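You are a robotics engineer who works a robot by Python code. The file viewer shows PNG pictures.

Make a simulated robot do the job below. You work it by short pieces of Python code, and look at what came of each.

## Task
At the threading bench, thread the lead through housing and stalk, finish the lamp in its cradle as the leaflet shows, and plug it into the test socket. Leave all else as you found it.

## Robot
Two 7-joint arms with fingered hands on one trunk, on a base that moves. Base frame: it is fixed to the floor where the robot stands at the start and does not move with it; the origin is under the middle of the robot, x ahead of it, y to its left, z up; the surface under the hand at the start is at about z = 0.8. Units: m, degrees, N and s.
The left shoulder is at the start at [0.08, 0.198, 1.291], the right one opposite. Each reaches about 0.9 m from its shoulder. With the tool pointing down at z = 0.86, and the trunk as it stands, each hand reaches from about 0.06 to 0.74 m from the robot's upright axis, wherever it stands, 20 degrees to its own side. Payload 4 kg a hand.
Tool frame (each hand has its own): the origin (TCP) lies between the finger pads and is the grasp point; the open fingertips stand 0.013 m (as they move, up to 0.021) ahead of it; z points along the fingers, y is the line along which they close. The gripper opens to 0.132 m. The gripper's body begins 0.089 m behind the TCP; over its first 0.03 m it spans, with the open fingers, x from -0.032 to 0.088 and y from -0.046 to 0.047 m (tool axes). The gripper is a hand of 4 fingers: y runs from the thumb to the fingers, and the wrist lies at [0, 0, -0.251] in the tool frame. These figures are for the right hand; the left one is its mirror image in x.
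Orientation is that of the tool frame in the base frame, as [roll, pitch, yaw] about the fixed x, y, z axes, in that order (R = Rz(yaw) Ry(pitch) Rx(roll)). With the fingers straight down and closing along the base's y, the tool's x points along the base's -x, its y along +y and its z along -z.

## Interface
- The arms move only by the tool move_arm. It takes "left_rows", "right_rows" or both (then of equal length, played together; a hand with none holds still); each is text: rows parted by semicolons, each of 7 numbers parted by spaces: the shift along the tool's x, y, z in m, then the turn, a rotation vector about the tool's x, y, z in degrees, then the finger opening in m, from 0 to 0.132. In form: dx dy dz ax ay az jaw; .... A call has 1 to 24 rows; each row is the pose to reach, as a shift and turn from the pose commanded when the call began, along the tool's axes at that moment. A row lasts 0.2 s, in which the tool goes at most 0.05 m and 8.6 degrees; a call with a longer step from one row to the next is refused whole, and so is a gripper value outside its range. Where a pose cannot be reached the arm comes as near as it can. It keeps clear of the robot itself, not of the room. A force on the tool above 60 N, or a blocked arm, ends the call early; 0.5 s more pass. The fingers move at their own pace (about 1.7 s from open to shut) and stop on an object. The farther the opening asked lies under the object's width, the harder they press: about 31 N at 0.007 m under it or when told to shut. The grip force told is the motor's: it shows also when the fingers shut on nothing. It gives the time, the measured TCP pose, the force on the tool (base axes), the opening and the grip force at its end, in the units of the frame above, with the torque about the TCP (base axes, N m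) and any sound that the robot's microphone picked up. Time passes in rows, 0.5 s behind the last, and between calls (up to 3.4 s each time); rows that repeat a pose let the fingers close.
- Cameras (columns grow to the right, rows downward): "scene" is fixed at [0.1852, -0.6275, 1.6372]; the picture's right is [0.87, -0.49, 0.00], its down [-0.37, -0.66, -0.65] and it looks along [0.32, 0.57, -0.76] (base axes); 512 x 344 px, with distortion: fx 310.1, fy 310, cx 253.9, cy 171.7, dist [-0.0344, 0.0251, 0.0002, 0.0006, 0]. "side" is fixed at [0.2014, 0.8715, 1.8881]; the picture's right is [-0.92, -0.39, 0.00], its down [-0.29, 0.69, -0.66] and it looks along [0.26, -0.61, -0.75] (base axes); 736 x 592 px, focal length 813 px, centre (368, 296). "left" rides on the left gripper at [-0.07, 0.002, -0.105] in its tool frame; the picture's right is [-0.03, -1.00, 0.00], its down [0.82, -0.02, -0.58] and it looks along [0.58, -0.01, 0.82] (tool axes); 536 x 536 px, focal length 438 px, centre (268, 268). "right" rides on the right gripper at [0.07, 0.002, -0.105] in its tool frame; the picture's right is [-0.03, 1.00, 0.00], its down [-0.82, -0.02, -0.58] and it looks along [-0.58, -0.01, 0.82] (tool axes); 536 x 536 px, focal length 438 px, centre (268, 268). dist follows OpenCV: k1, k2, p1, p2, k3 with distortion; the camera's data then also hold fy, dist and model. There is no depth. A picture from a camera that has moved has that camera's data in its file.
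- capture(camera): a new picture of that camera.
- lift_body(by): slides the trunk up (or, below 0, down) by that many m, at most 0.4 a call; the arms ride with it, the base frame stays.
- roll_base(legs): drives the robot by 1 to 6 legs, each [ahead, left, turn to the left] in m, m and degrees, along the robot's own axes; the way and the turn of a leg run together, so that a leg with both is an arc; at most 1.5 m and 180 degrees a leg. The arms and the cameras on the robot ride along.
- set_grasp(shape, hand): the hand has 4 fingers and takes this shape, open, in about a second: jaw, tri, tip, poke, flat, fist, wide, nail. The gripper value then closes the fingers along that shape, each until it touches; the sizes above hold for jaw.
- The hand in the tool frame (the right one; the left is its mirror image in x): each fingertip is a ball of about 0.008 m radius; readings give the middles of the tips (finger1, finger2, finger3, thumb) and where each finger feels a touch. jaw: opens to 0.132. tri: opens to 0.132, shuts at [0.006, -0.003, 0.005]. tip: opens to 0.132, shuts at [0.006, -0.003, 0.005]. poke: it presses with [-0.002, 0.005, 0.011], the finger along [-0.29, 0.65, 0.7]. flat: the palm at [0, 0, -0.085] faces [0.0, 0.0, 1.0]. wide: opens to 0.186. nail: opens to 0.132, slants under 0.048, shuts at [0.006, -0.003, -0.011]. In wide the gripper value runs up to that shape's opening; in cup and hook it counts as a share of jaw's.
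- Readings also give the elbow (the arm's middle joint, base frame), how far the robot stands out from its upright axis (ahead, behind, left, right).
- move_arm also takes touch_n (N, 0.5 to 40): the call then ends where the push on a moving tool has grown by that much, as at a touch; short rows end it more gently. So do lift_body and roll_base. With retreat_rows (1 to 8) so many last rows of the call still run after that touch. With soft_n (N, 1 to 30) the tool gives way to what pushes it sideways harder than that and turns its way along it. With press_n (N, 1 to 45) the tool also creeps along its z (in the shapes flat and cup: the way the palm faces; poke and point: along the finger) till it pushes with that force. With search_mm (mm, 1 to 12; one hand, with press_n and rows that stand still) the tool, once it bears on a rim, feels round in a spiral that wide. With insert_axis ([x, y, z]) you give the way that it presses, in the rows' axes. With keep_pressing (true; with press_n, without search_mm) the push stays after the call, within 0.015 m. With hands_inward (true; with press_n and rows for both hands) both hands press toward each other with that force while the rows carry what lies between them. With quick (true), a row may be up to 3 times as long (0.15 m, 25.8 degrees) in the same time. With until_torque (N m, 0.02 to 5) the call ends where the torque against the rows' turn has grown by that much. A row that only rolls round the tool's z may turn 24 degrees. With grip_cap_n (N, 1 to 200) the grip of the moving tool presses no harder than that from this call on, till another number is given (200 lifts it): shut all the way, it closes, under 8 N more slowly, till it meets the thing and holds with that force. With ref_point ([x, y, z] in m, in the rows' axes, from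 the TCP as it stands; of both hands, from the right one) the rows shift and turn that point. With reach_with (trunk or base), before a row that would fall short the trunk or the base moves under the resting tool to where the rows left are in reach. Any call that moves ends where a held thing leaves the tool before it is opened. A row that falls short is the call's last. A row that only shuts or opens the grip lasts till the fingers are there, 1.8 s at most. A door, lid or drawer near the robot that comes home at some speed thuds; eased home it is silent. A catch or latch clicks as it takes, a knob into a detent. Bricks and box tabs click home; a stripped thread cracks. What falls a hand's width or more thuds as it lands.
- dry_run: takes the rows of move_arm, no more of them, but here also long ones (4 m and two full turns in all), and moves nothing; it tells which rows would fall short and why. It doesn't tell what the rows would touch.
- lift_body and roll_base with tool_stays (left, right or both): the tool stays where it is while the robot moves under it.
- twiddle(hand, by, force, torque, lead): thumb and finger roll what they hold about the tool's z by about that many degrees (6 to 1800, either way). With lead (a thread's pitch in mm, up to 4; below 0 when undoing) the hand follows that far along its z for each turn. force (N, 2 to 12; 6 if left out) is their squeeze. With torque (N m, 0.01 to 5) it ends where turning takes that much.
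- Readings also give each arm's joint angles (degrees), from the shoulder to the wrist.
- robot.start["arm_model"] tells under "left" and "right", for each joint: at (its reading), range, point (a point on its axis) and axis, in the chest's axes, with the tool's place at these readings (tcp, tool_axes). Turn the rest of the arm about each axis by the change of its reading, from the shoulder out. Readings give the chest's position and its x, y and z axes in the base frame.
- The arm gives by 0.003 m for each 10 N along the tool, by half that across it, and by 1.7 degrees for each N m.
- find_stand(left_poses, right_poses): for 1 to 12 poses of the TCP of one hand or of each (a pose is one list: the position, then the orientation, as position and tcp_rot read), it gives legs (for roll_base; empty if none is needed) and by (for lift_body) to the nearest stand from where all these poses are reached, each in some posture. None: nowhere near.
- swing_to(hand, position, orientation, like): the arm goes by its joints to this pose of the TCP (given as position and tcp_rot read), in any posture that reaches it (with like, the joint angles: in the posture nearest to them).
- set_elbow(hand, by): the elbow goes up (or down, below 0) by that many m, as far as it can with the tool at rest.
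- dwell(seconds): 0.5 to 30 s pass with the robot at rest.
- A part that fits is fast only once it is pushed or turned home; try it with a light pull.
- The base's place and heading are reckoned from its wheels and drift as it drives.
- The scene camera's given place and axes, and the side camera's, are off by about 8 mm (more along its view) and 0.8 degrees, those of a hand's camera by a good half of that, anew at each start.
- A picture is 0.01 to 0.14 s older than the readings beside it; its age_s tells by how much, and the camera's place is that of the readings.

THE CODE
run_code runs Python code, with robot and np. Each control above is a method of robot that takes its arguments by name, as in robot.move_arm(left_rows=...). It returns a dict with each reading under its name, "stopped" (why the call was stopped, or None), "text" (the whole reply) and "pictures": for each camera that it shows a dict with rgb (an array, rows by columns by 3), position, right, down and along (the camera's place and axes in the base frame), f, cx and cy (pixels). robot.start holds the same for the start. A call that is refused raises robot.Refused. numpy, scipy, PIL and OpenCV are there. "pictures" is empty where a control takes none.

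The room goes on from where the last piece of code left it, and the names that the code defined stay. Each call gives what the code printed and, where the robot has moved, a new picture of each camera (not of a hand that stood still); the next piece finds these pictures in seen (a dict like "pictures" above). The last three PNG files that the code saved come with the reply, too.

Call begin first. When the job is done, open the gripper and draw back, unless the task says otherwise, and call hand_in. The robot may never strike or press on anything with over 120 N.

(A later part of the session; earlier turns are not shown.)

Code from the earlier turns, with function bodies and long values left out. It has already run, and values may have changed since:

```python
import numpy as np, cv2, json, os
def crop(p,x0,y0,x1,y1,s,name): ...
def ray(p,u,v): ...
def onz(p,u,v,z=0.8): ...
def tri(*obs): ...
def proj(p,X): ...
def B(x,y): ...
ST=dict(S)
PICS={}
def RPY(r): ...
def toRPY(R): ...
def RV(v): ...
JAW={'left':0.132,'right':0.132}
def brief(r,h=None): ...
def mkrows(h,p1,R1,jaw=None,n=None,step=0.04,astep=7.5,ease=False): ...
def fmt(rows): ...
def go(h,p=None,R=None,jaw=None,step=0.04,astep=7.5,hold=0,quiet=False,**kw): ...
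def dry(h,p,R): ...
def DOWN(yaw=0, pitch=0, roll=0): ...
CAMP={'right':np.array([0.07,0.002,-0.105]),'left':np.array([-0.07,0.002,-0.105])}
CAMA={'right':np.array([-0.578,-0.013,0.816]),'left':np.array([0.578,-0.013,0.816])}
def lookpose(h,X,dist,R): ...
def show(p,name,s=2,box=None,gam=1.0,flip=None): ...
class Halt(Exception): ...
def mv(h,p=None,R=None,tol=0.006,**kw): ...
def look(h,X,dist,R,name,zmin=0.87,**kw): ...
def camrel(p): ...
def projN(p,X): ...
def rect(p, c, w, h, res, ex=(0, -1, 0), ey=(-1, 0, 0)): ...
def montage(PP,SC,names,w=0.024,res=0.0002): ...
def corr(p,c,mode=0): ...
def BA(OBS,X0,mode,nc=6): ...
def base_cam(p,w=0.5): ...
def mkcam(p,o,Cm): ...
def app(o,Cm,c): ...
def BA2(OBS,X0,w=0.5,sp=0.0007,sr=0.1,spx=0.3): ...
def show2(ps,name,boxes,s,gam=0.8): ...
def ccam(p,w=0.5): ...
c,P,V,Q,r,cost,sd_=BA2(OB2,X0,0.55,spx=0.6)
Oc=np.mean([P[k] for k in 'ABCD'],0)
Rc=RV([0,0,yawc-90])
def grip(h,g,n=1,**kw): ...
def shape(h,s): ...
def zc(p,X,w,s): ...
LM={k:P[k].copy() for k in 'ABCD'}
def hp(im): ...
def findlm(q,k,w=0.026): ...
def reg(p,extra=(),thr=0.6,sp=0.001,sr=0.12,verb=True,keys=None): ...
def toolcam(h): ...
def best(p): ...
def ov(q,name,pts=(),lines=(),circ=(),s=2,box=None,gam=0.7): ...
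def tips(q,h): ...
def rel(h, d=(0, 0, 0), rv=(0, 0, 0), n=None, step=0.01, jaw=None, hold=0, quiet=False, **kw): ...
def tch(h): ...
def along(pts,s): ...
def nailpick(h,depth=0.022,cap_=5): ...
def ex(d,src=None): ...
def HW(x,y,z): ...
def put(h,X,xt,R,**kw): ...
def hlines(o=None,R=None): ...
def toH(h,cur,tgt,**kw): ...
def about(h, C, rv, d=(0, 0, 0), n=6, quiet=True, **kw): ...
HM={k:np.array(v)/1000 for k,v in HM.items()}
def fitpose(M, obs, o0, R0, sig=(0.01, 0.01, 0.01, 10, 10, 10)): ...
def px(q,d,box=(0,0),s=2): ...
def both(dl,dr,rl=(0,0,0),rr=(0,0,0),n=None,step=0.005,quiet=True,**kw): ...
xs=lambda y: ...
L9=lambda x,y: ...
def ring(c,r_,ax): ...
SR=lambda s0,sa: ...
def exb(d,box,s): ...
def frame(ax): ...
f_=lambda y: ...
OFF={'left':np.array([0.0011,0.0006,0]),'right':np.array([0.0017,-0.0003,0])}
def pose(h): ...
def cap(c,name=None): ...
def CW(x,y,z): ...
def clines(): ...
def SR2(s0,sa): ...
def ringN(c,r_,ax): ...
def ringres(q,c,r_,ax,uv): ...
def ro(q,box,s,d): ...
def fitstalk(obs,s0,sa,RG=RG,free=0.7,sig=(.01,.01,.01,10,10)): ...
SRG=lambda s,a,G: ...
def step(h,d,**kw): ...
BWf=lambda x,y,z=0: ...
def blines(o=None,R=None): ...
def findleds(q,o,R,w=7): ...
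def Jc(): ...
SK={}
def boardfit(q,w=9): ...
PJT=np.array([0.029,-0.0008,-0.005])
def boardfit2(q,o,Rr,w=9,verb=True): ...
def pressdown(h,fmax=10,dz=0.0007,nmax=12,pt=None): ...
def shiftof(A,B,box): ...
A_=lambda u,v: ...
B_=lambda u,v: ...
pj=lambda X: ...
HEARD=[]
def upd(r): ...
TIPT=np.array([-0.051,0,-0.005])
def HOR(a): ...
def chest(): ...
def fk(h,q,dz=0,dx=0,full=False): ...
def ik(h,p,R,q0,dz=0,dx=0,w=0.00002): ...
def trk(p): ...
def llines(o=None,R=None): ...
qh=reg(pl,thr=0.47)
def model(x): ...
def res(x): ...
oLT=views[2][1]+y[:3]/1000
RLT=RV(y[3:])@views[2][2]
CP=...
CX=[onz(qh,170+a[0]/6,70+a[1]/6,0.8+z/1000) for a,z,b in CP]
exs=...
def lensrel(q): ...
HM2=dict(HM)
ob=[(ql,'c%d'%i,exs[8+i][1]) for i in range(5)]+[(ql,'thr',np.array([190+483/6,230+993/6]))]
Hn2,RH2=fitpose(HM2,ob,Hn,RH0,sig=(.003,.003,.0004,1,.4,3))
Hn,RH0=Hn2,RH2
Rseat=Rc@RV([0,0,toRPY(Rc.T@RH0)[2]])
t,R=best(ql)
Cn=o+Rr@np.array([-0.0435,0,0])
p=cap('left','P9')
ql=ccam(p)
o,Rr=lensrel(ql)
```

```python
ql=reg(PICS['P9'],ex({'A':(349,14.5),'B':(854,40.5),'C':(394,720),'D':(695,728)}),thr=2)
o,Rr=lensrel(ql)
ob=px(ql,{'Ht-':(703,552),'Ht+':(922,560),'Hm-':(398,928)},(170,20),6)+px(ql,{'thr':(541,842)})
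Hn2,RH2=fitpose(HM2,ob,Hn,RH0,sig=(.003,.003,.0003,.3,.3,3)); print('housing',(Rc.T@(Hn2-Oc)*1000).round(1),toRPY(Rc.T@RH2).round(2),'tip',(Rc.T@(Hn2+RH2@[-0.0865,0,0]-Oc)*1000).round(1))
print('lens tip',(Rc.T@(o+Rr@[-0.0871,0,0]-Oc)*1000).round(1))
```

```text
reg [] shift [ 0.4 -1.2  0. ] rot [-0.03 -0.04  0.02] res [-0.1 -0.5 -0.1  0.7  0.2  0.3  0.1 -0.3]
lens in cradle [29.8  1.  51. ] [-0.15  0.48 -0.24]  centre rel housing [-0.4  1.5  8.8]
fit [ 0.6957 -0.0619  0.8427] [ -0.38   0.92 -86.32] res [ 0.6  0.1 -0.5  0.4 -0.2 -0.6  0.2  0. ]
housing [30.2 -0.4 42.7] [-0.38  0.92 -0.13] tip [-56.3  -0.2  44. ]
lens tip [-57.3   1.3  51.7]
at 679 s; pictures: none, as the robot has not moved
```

```python
Hn,RH0=Hn2,RH2; Rseat=Rc@RV([0,0,toRPY(Rc.T@RH0)[2]])
ref=PICS['P9']; refpx={'A':(174.5,7.25),'B':(427,20.25),'C':(197,360),'D':(347.5,364)}
def track(ref,pts,p,w=9,m=22):
    a=np.pad(cv2.cvtColor(ref['rgb'],cv2.COLOR_RGB2GRAY).astype(np.float32),40,mode='edge'); b=np.pad(cv2.cvtColor(p['rgb'],cv2.COLOR_RGB2GRAY).astype(np.float32),40,mode='edge'); out={}
    for k,(u,v) in pts.items():
        i,j=int(v)+40,int(u)+40
        T=cv2.resize(a[i-w:i+w+1,j-w:j+w+1],None,fx=4,fy=4,interpolation=cv2.INTER_CUBIC); Sx=cv2.resize(b[i-w-m:i+w+m+1,j-w-m:j+w+m+1],None,fx=4,fy=4,interpolation=cv2.INTER_CUBIC)
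        _,mx,_,l=cv2.minMaxLoc(cv2.matchTemplate(Sx,T,cv2.TM_CCOEFF_NORMED))
        if mx>0.7: out[k]=np.array([u,v])+np.array(l)/4-m
    return out
def meas(name):
    p=cap('left',name); d=track(ref,refpx,p); q=reg(p,[(P[k],uv) for k,uv in d.items()],thr=2); o,Rr=lensrel(q)
    return q,Rseat.T@(o+Rr@[-0.0435,0,0]-Hn-Rseat@[-0.0433,0,0])*1000
e=np.array([-0.4,1.5,8.8])
for it in range(3):
    r=rel('left',Rseat@np.array([-e[0],-e[1],-(e[2]-7.0)])/1000,n=2,hold=1,quiet=True,touch_n=2)
    ql,e=meas('P10')
    if abs(e[0])<0.45 and abs(e[1])<0.35: break
show(ql,'a.png',2,gam=0.6); tch('left')
```

```text
reg [] shift [0.  0.1 0. ] rot [-0.08 -0.07  0.  ] res [ 0.1 -0.6 -0.2  0.4  0.2  0.5  0.1 -0.2]
lens in cradle [30.5 -2.  48.6] [-0.15  0.42 -0.25]  centre rel housing [ 0.  -1.6  6.2]
reg [] shift [ 1.1 -0.7 -0.3] rot [-0.06 -0.02  0.02] res [ 0.  -0.6 -0.2  0.6  0.3  0.4  0.  -0.3]
lens in cradle [30.  -0.1 50. ] [-0.17  0.44 -0.26]  centre rel housing [-0.5  0.4  7.7]
reg [] shift [0.8 0.8 0.1] rot [ 0.03 -0.05  0.05] res [-0.  -0.5 -0.   0.5  0.1  0.3  0.1 -0.3]
lens in cradle [30.2 -0.2 48.9] [-0.14  0.51 -0.23]  centre rel housing [-0.2  0.3  6.7]
  tips [[-0.0177, 0.0217, -0.011], [0.0181, 0.0288, -0.0113], [0.0176, -0.0306, -0.0112], [-0.018, -0.0255, -0.0112]] touch [[-0.0142, 0.0172, -0.0034], [0.0231, 0.0248, -0.0029], [0.0232, -0.0268, -0.0036], [-0.0139, -0.0205, -0.0043]]
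at 681 s; pictures: scene, side, a.png
```

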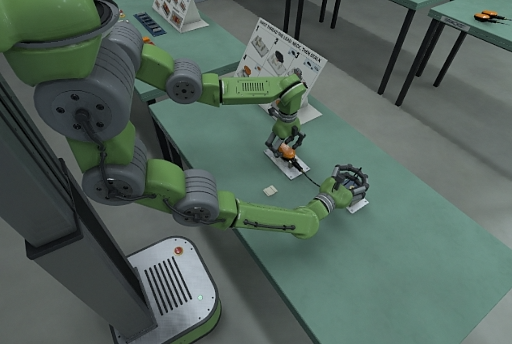

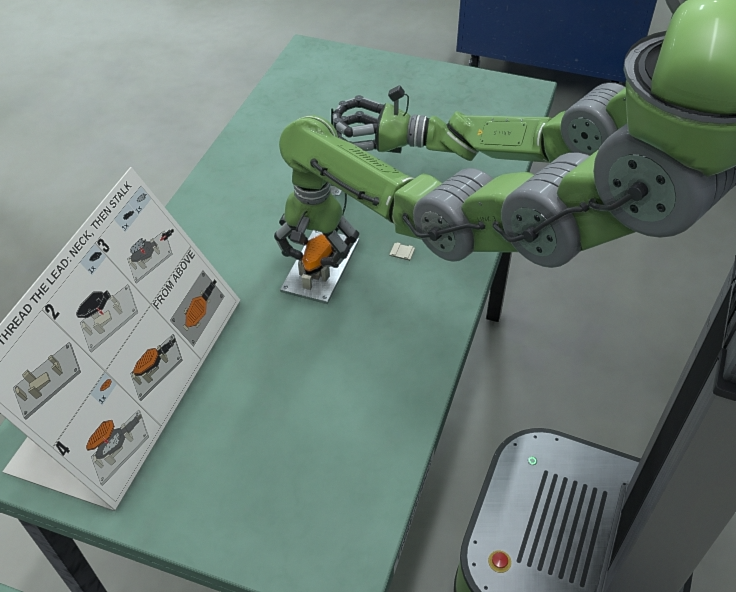

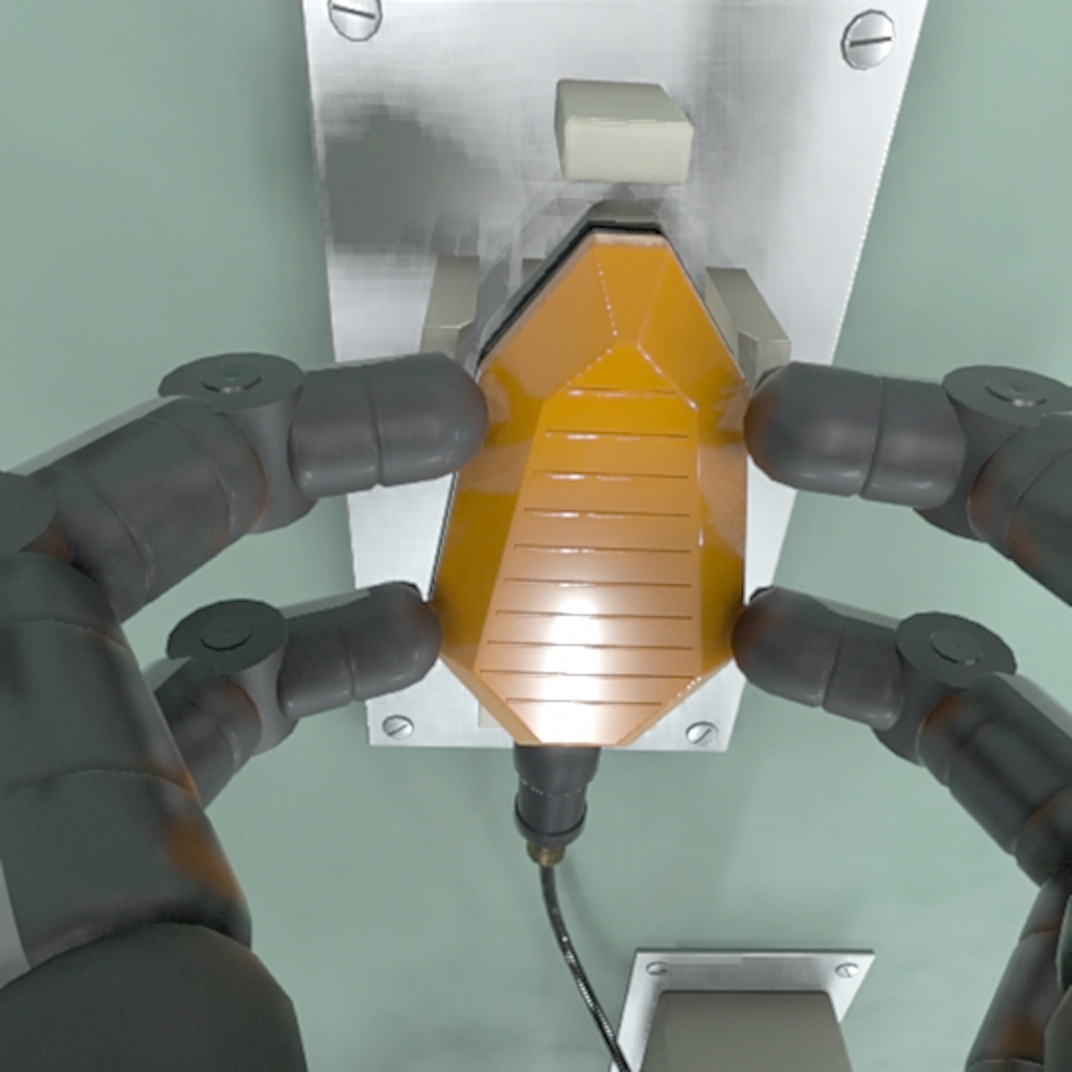

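```python
r=rel('left',[0,0,-0.0085],step=0.0007,touch_n=1.5,quiet=True); tch('left')
ql,e=meas('P11'); print(ST['left_wrist_force'])
show(ql,'a.png',2,gam=0.6); show(ql,'b.png',6,box=(190,20,450,220),gam=0.55)
```

```text
left p [0.6884, -0.0138, 0.8414] r [-179.2, -0.8, -84.9] F [0.3, 0.1, 1.2] T [-0.01, 0.03, -0.04] gap 0.038 gf 3.8 j [-22.7, 39.0, 3.3, 44.2, 148.1, 102.9, -4.6]
  t 683.7 stopped stopped in row 9 (left hand): the force on the tool changed by as much as was asked; the commanded pose now lies on the row's line, as far along as the tool got {'left_touch': [[-0.0149, 0.0168, -0.0035], [0.0234, 0.0238, -0.0037], [0.0229, -0.0273, -0.0031], [-0.014, -0.0207, -0.0034]], 'right_touch': [None, [-0.0175, 0.0021, -0.0042], [-0.018, -0.0017, -0.0038], None], "left joints allow a turn about the tool's z of": [170.0, -170.0], 'stops so far': 2, 'stopped in row 9 (left hand)': "the force on the tool changed by as much as was asked; the commanded pose now lies on the row's line, as far along as the tool got"}
  tips [[-0.0177, 0.0217, -0.011], [0.0181, 0.0288, -0.0113], [0.0176, -0.0306, -0.0112], [-0.018, -0.0255, -0.0112]] touch [[-0.0149, 0.0168, -0.0035], [0.0234, 0.0238, -0.0037], [0.0229, -0.0273, -0.0031], [-0.014, -0.0207, -0.0034]]
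reg [] shift [ 0.4 -0.7 -0.1] rot [-0.02 -0.08  0.06] res [ 0.  -0.4 -0.   0.5  0.1  0.3 -0.  -0.3]
lens in cradle [30.1 -0.8 45.1] [-0.19  0.51 -0.26]  centre rel housing [-0.3 -0.3  2.8]
[0.3, 0.1, 1.2]
at 684 s; pictures: scene, left, side, a.png, b.png
```

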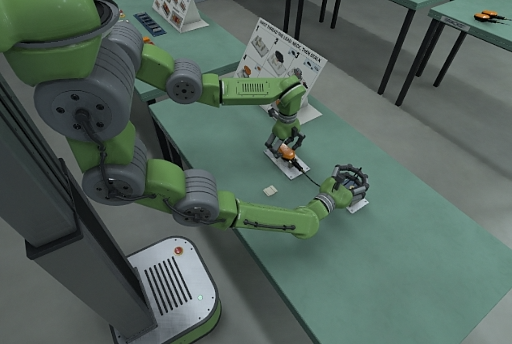

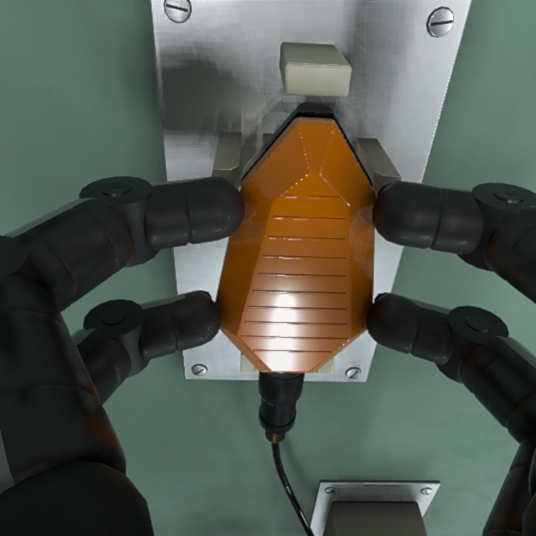

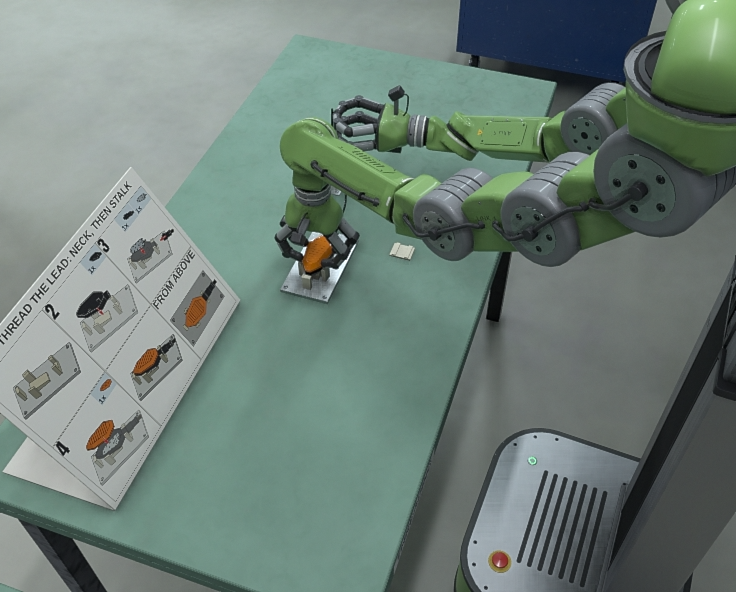

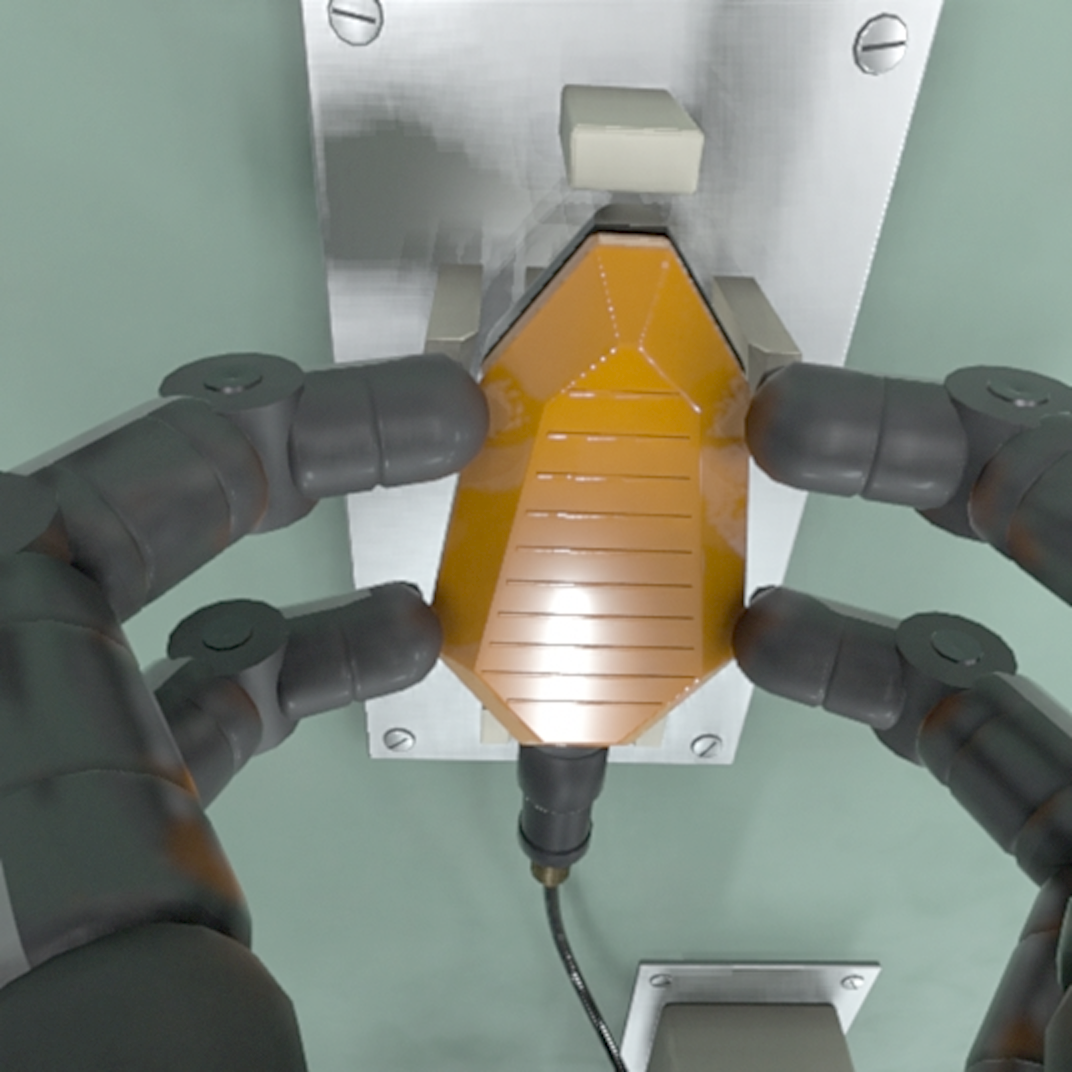

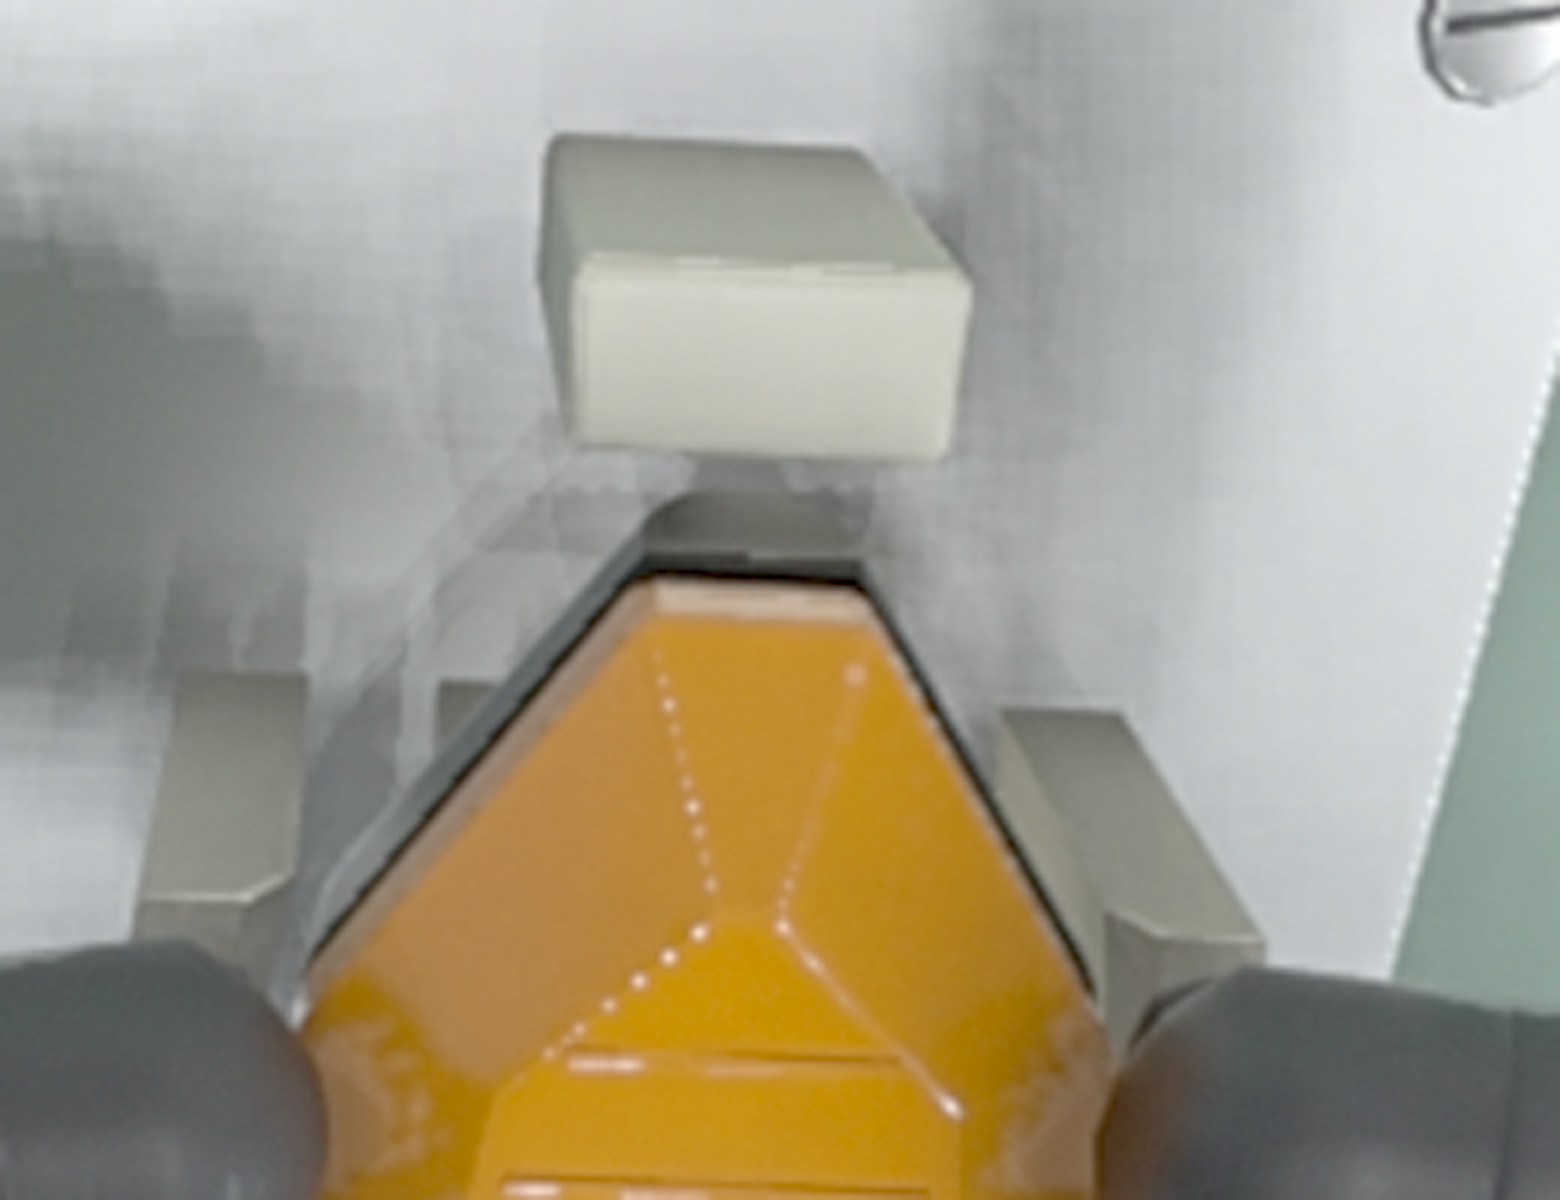

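```python
HEARD.clear()
r=pressdown('left',fmax=12,dz=0.0007,nmax=12,pt=oLT); tch('left')
ql,e=meas('P12')
show(ql,'a.png',2,gam=0.6); show(ql,'b.png',6,box=(190,20,450,220),gam=0.55)
```

```text
[29.5  0.  44.8] [-0.35, -0.25, 1.31] None None
[29.9  0.4 44.7] [-0.34, 0.12, 2.08] None None
** HEARD snap 686.4
[29.4  0.6 44.7] [-1.2, 1.83, 4.35] snap None
  tips [[-0.0177, 0.0217, -0.011], [0.0181, 0.0288, -0.0113], [0.0176, -0.0306, -0.0112], [-0.018, -0.0255, -0.0112]] touch [[-0.015, 0.0173, -0.0029], [0.0233, 0.0247, -0.0038], [0.022, -0.0267, -0.0026], [-0.0136, -0.0209, -0.0037]]
reg [] shift [ 1.1 -0.7 -0. ] rot [-0.04 -0.08  0.08] res [ 0.1 -0.3 -0.   0.4 -0.1  0.4  0.1 -0.4]
lens in cradle [30.   0.5 44.7] [-0.12  0.41 -0.25]  centre rel housing [-0.4  1.   2.4]
at 686 s; pictures: scene, right, side, a.png, b.png
```

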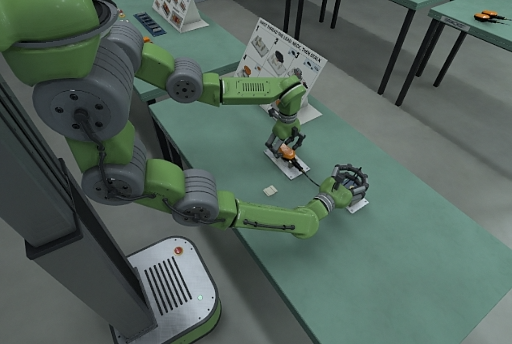

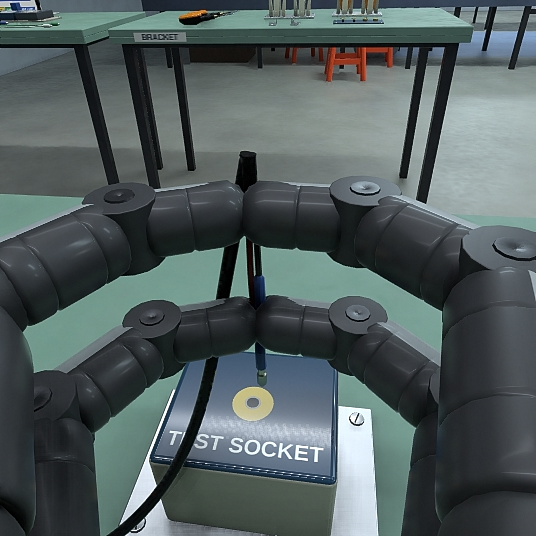

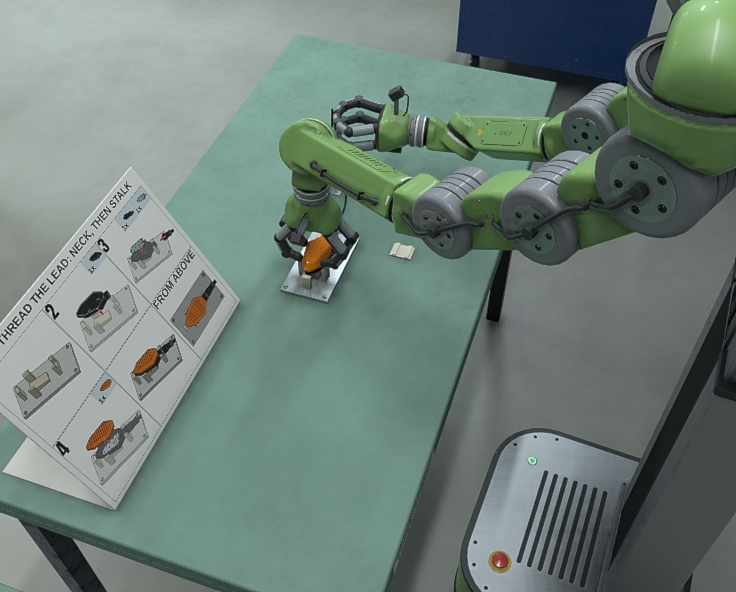

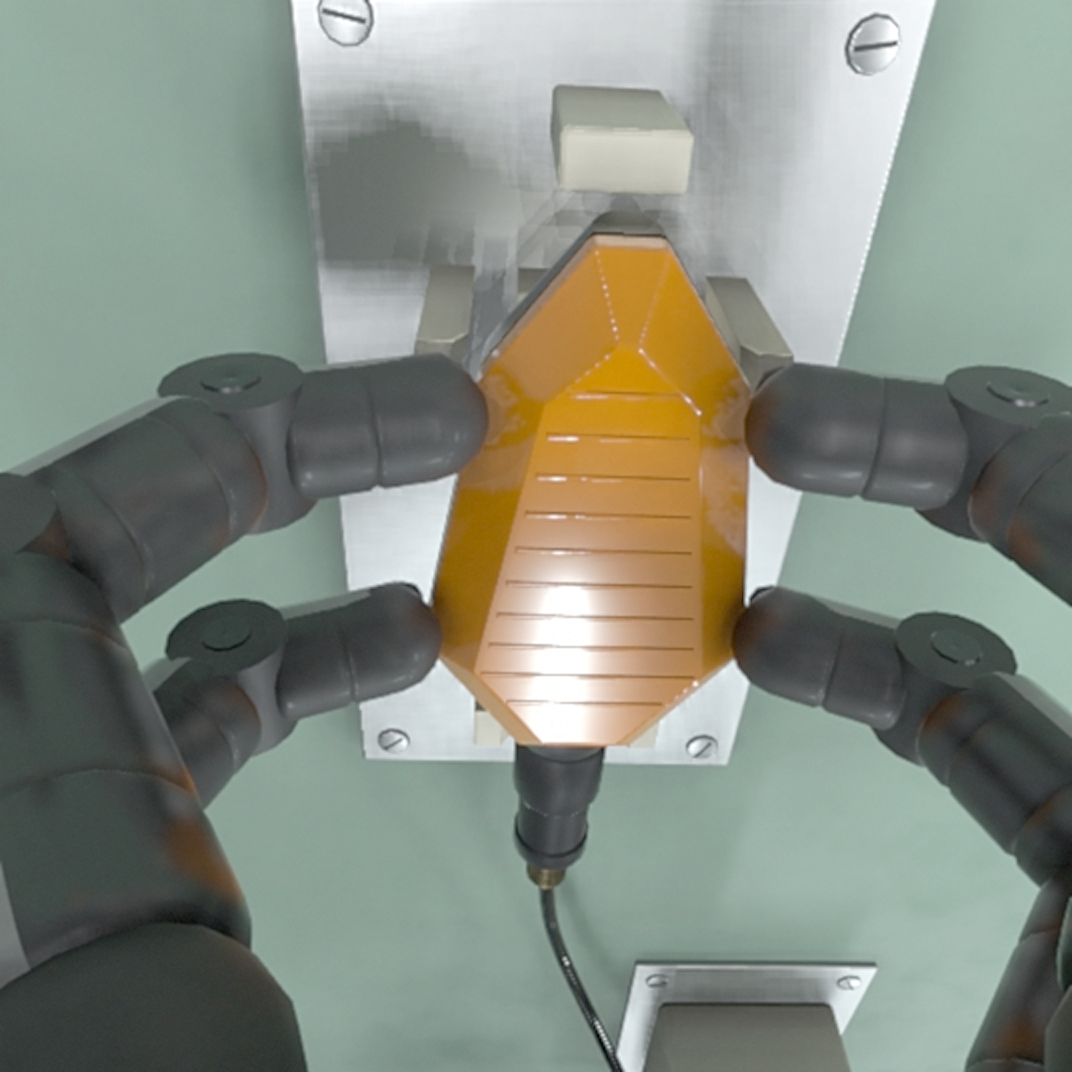

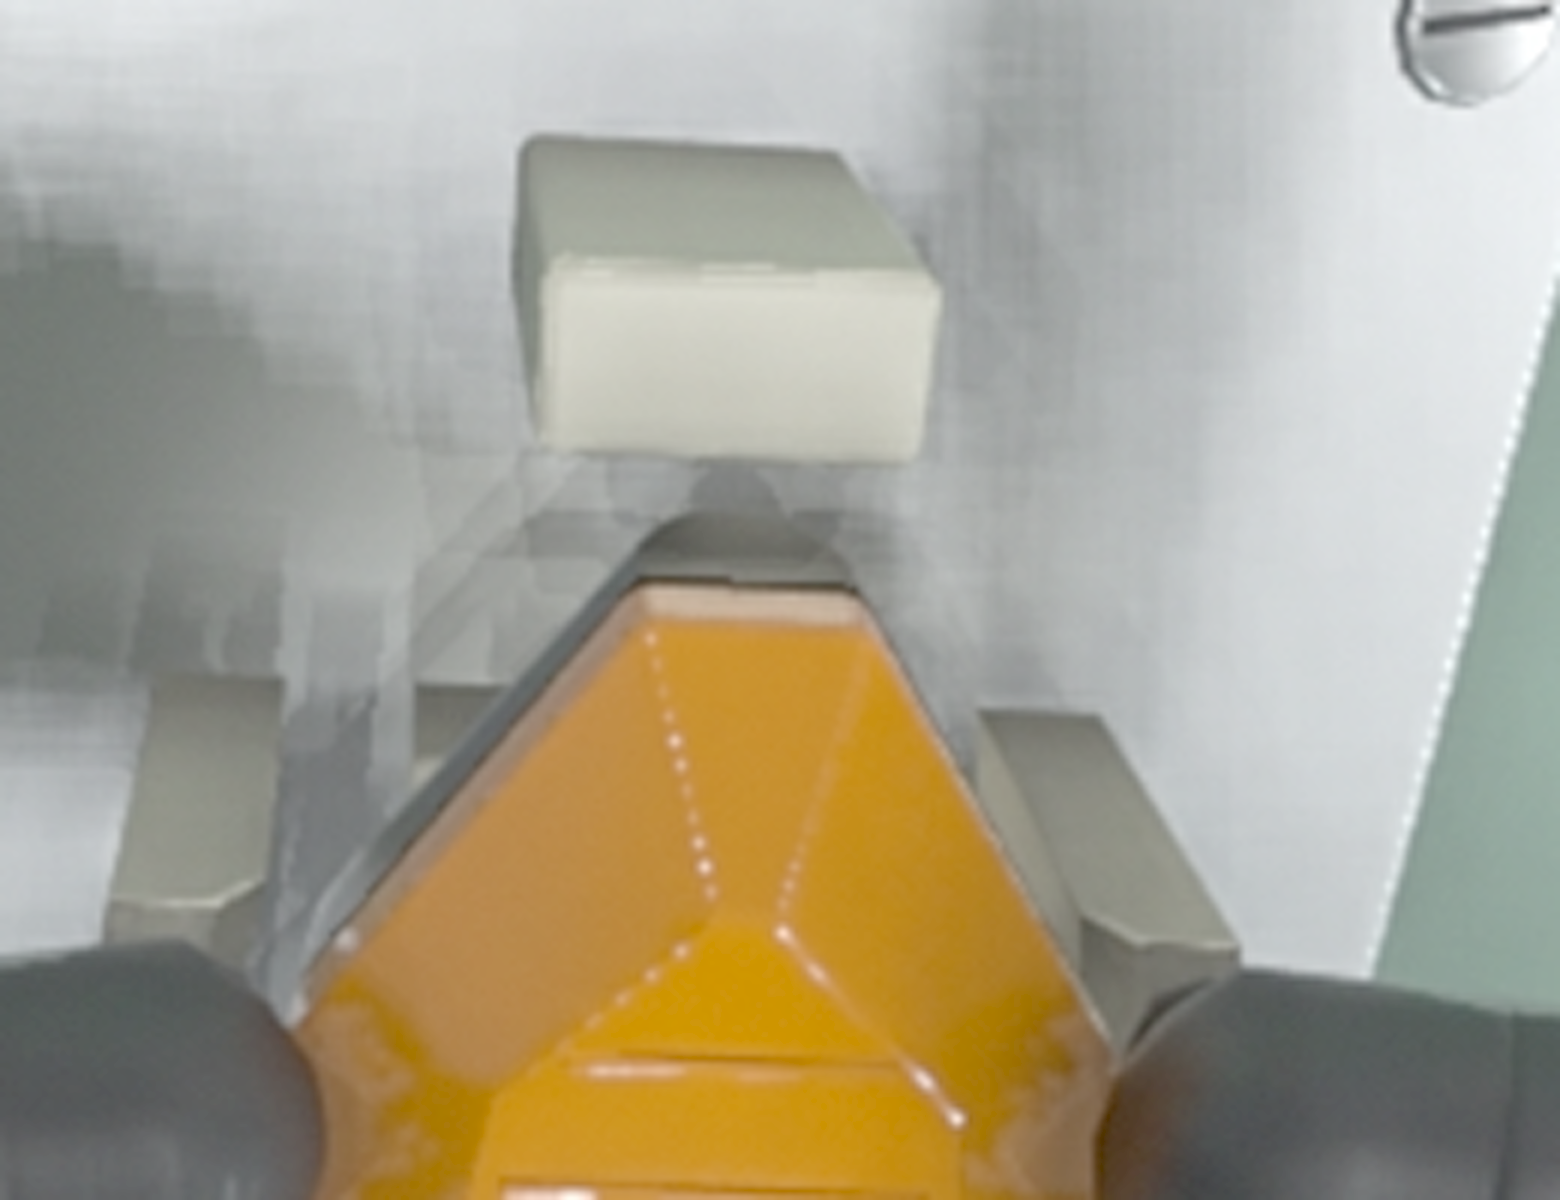

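```python
r=rel('left',[-0.0007,0,0.0015],n=2,quiet=True)
r=grip('left',0.051,n=2); tch('left')
r=rel('left',[0,0,0.035],step=0.005,touch_n=3,quiet=True)
r=shape('left','jaw')
mv('left',np.array([0.64,0.0,0.92]),DOWN(130,10))
p=look('left',CW(0,0,40),0.18,DOWN(165,22),'Q0',zmin=0.875); ql=reg(p,thr=0.47); show(ql,'a.png',2,gam=0.6); tch('right')
```

```text
tips [[-0.0181, 0.0335, -0.0094], [0.0188, 0.0324, -0.0097], [0.018, -0.0335, -0.008], [-0.0186, -0.033, -0.008]] touch None
Q0 [ 0.6342 -0.0168  0.8776] err 0.0026 [-28.0, 6.4, 12.3, 86.7, 143.9, 100.9, 71.4]
reg [('A', 0.82), ('B', 0.67), ('C', 0.71)] shift [ 0.8 -0.7 -0.7] rot [-0.    0.01 -0.02] res [-0.2  0.1  0.2 -0.1  0.  -0. ]
  tips [[0.0182, 0.0037, -0.011], [-0.0182, 0.0072, -0.0099], [-0.018, -0.0064, -0.011], [0.0191, -0.0077, -0.0108]] touch [None, [-0.0169, 0.002, -0.0039], [-0.0179, -0.0025, -0.0033], None]
at 694 s; pictures: scene, right, left, side, a.png
```

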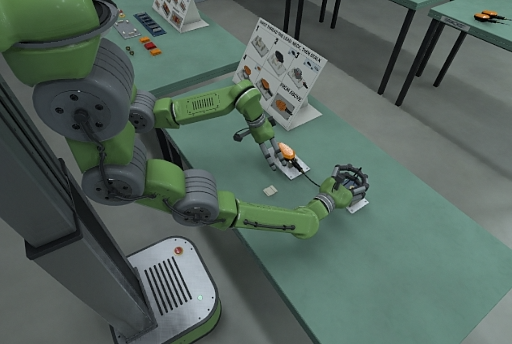

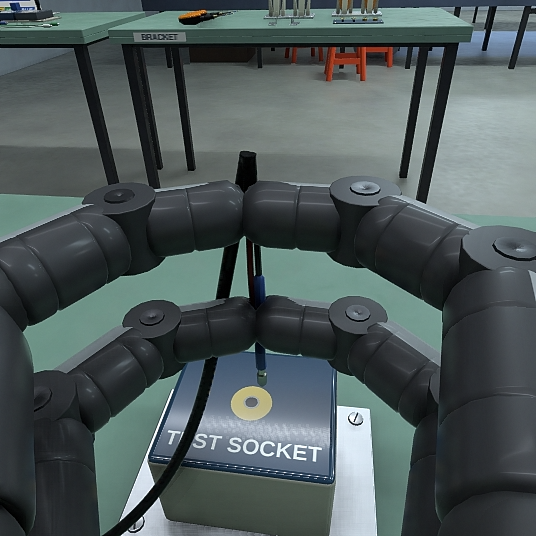

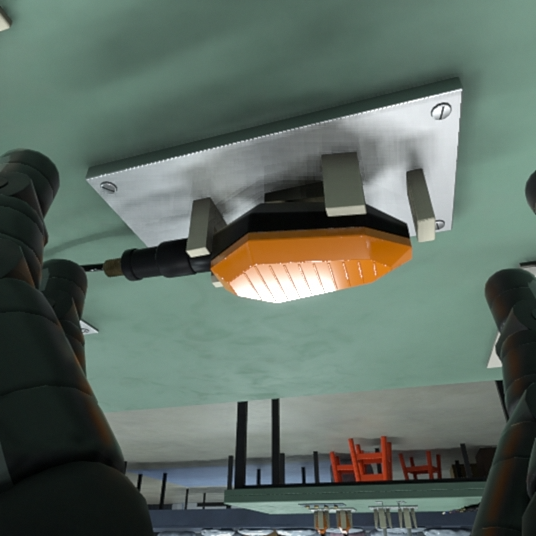

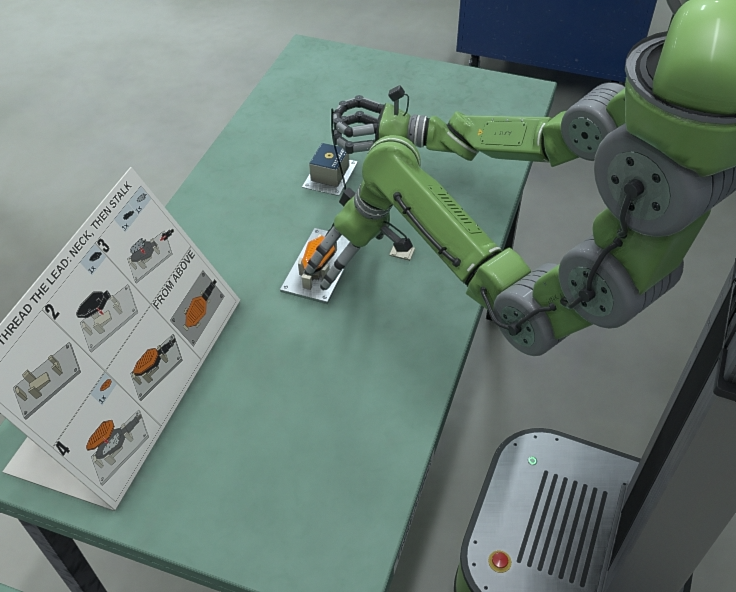

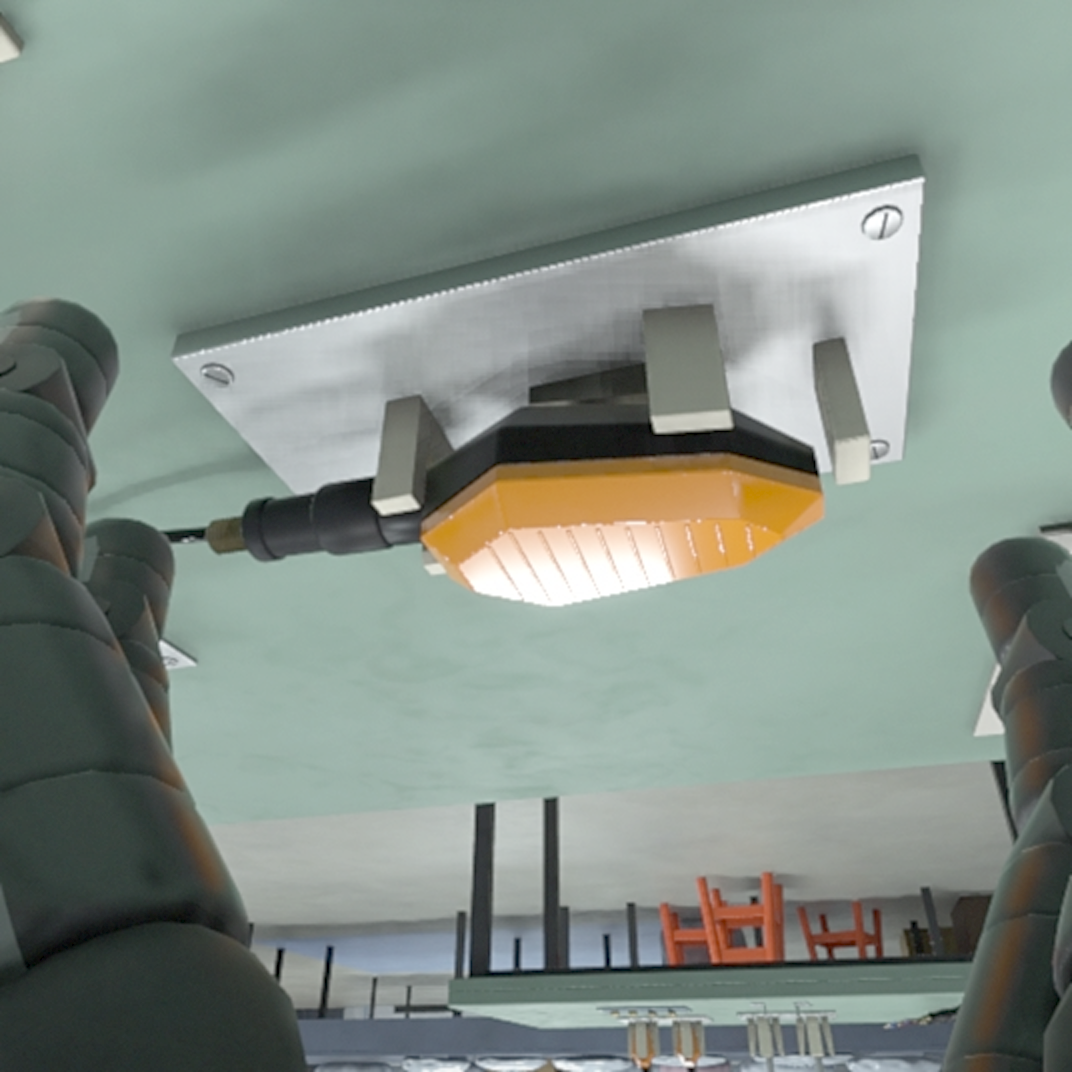

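```python
print(pose('right'), pose('left'), JAW, OFF)
```

```text
(array([ 0.776 , -0.2764,  0.9305]), array([[ 0.0035,  0.2079,  0.9781],
       [-0.0001, -0.9781,  0.2079],
       [ 1.    , -0.0008, -0.0034]])) (array([ 0.6342, -0.0168,  0.8776]), array([[ 0.8958, -0.2542,  0.3646],
       [-0.2367, -0.9672, -0.0927],
       [ 0.3762, -0.0032, -0.9265]])) {'left': 0.132, 'right': 0.0} {'left': array([0.0011, 0.0006, 0.    ]), 'right': array([ 0.0017, -0.0003,  0.    ])}
at 694 s; pictures: none, as the robot has not moved
```

```python
print(CAMP,CAMA,list(LM.keys()),TIPT,PJT)
pr=cap('right','r0'); show(pr,'a.png',2,gam=0.8)
ps=cap('side'); show(ps,'b.png',2)
pc=cap('scene'); show(pc,'c.png',2)
```

```text
{'right': array([ 0.07 ,  0.002, -0.105]), 'left': array([-0.07 ,  0.002, -0.105])} {'right': array([-0.578, -0.013,  0.816]), 'left': array([ 0.578, -0.013,  0.816])} ['A', 'B', 'C', 'D'] [-0.051  0.    -0.005] [ 0.029  -0.0008 -0.005 ]
at 694 s; pictures: a.png, b.png, c.png
```

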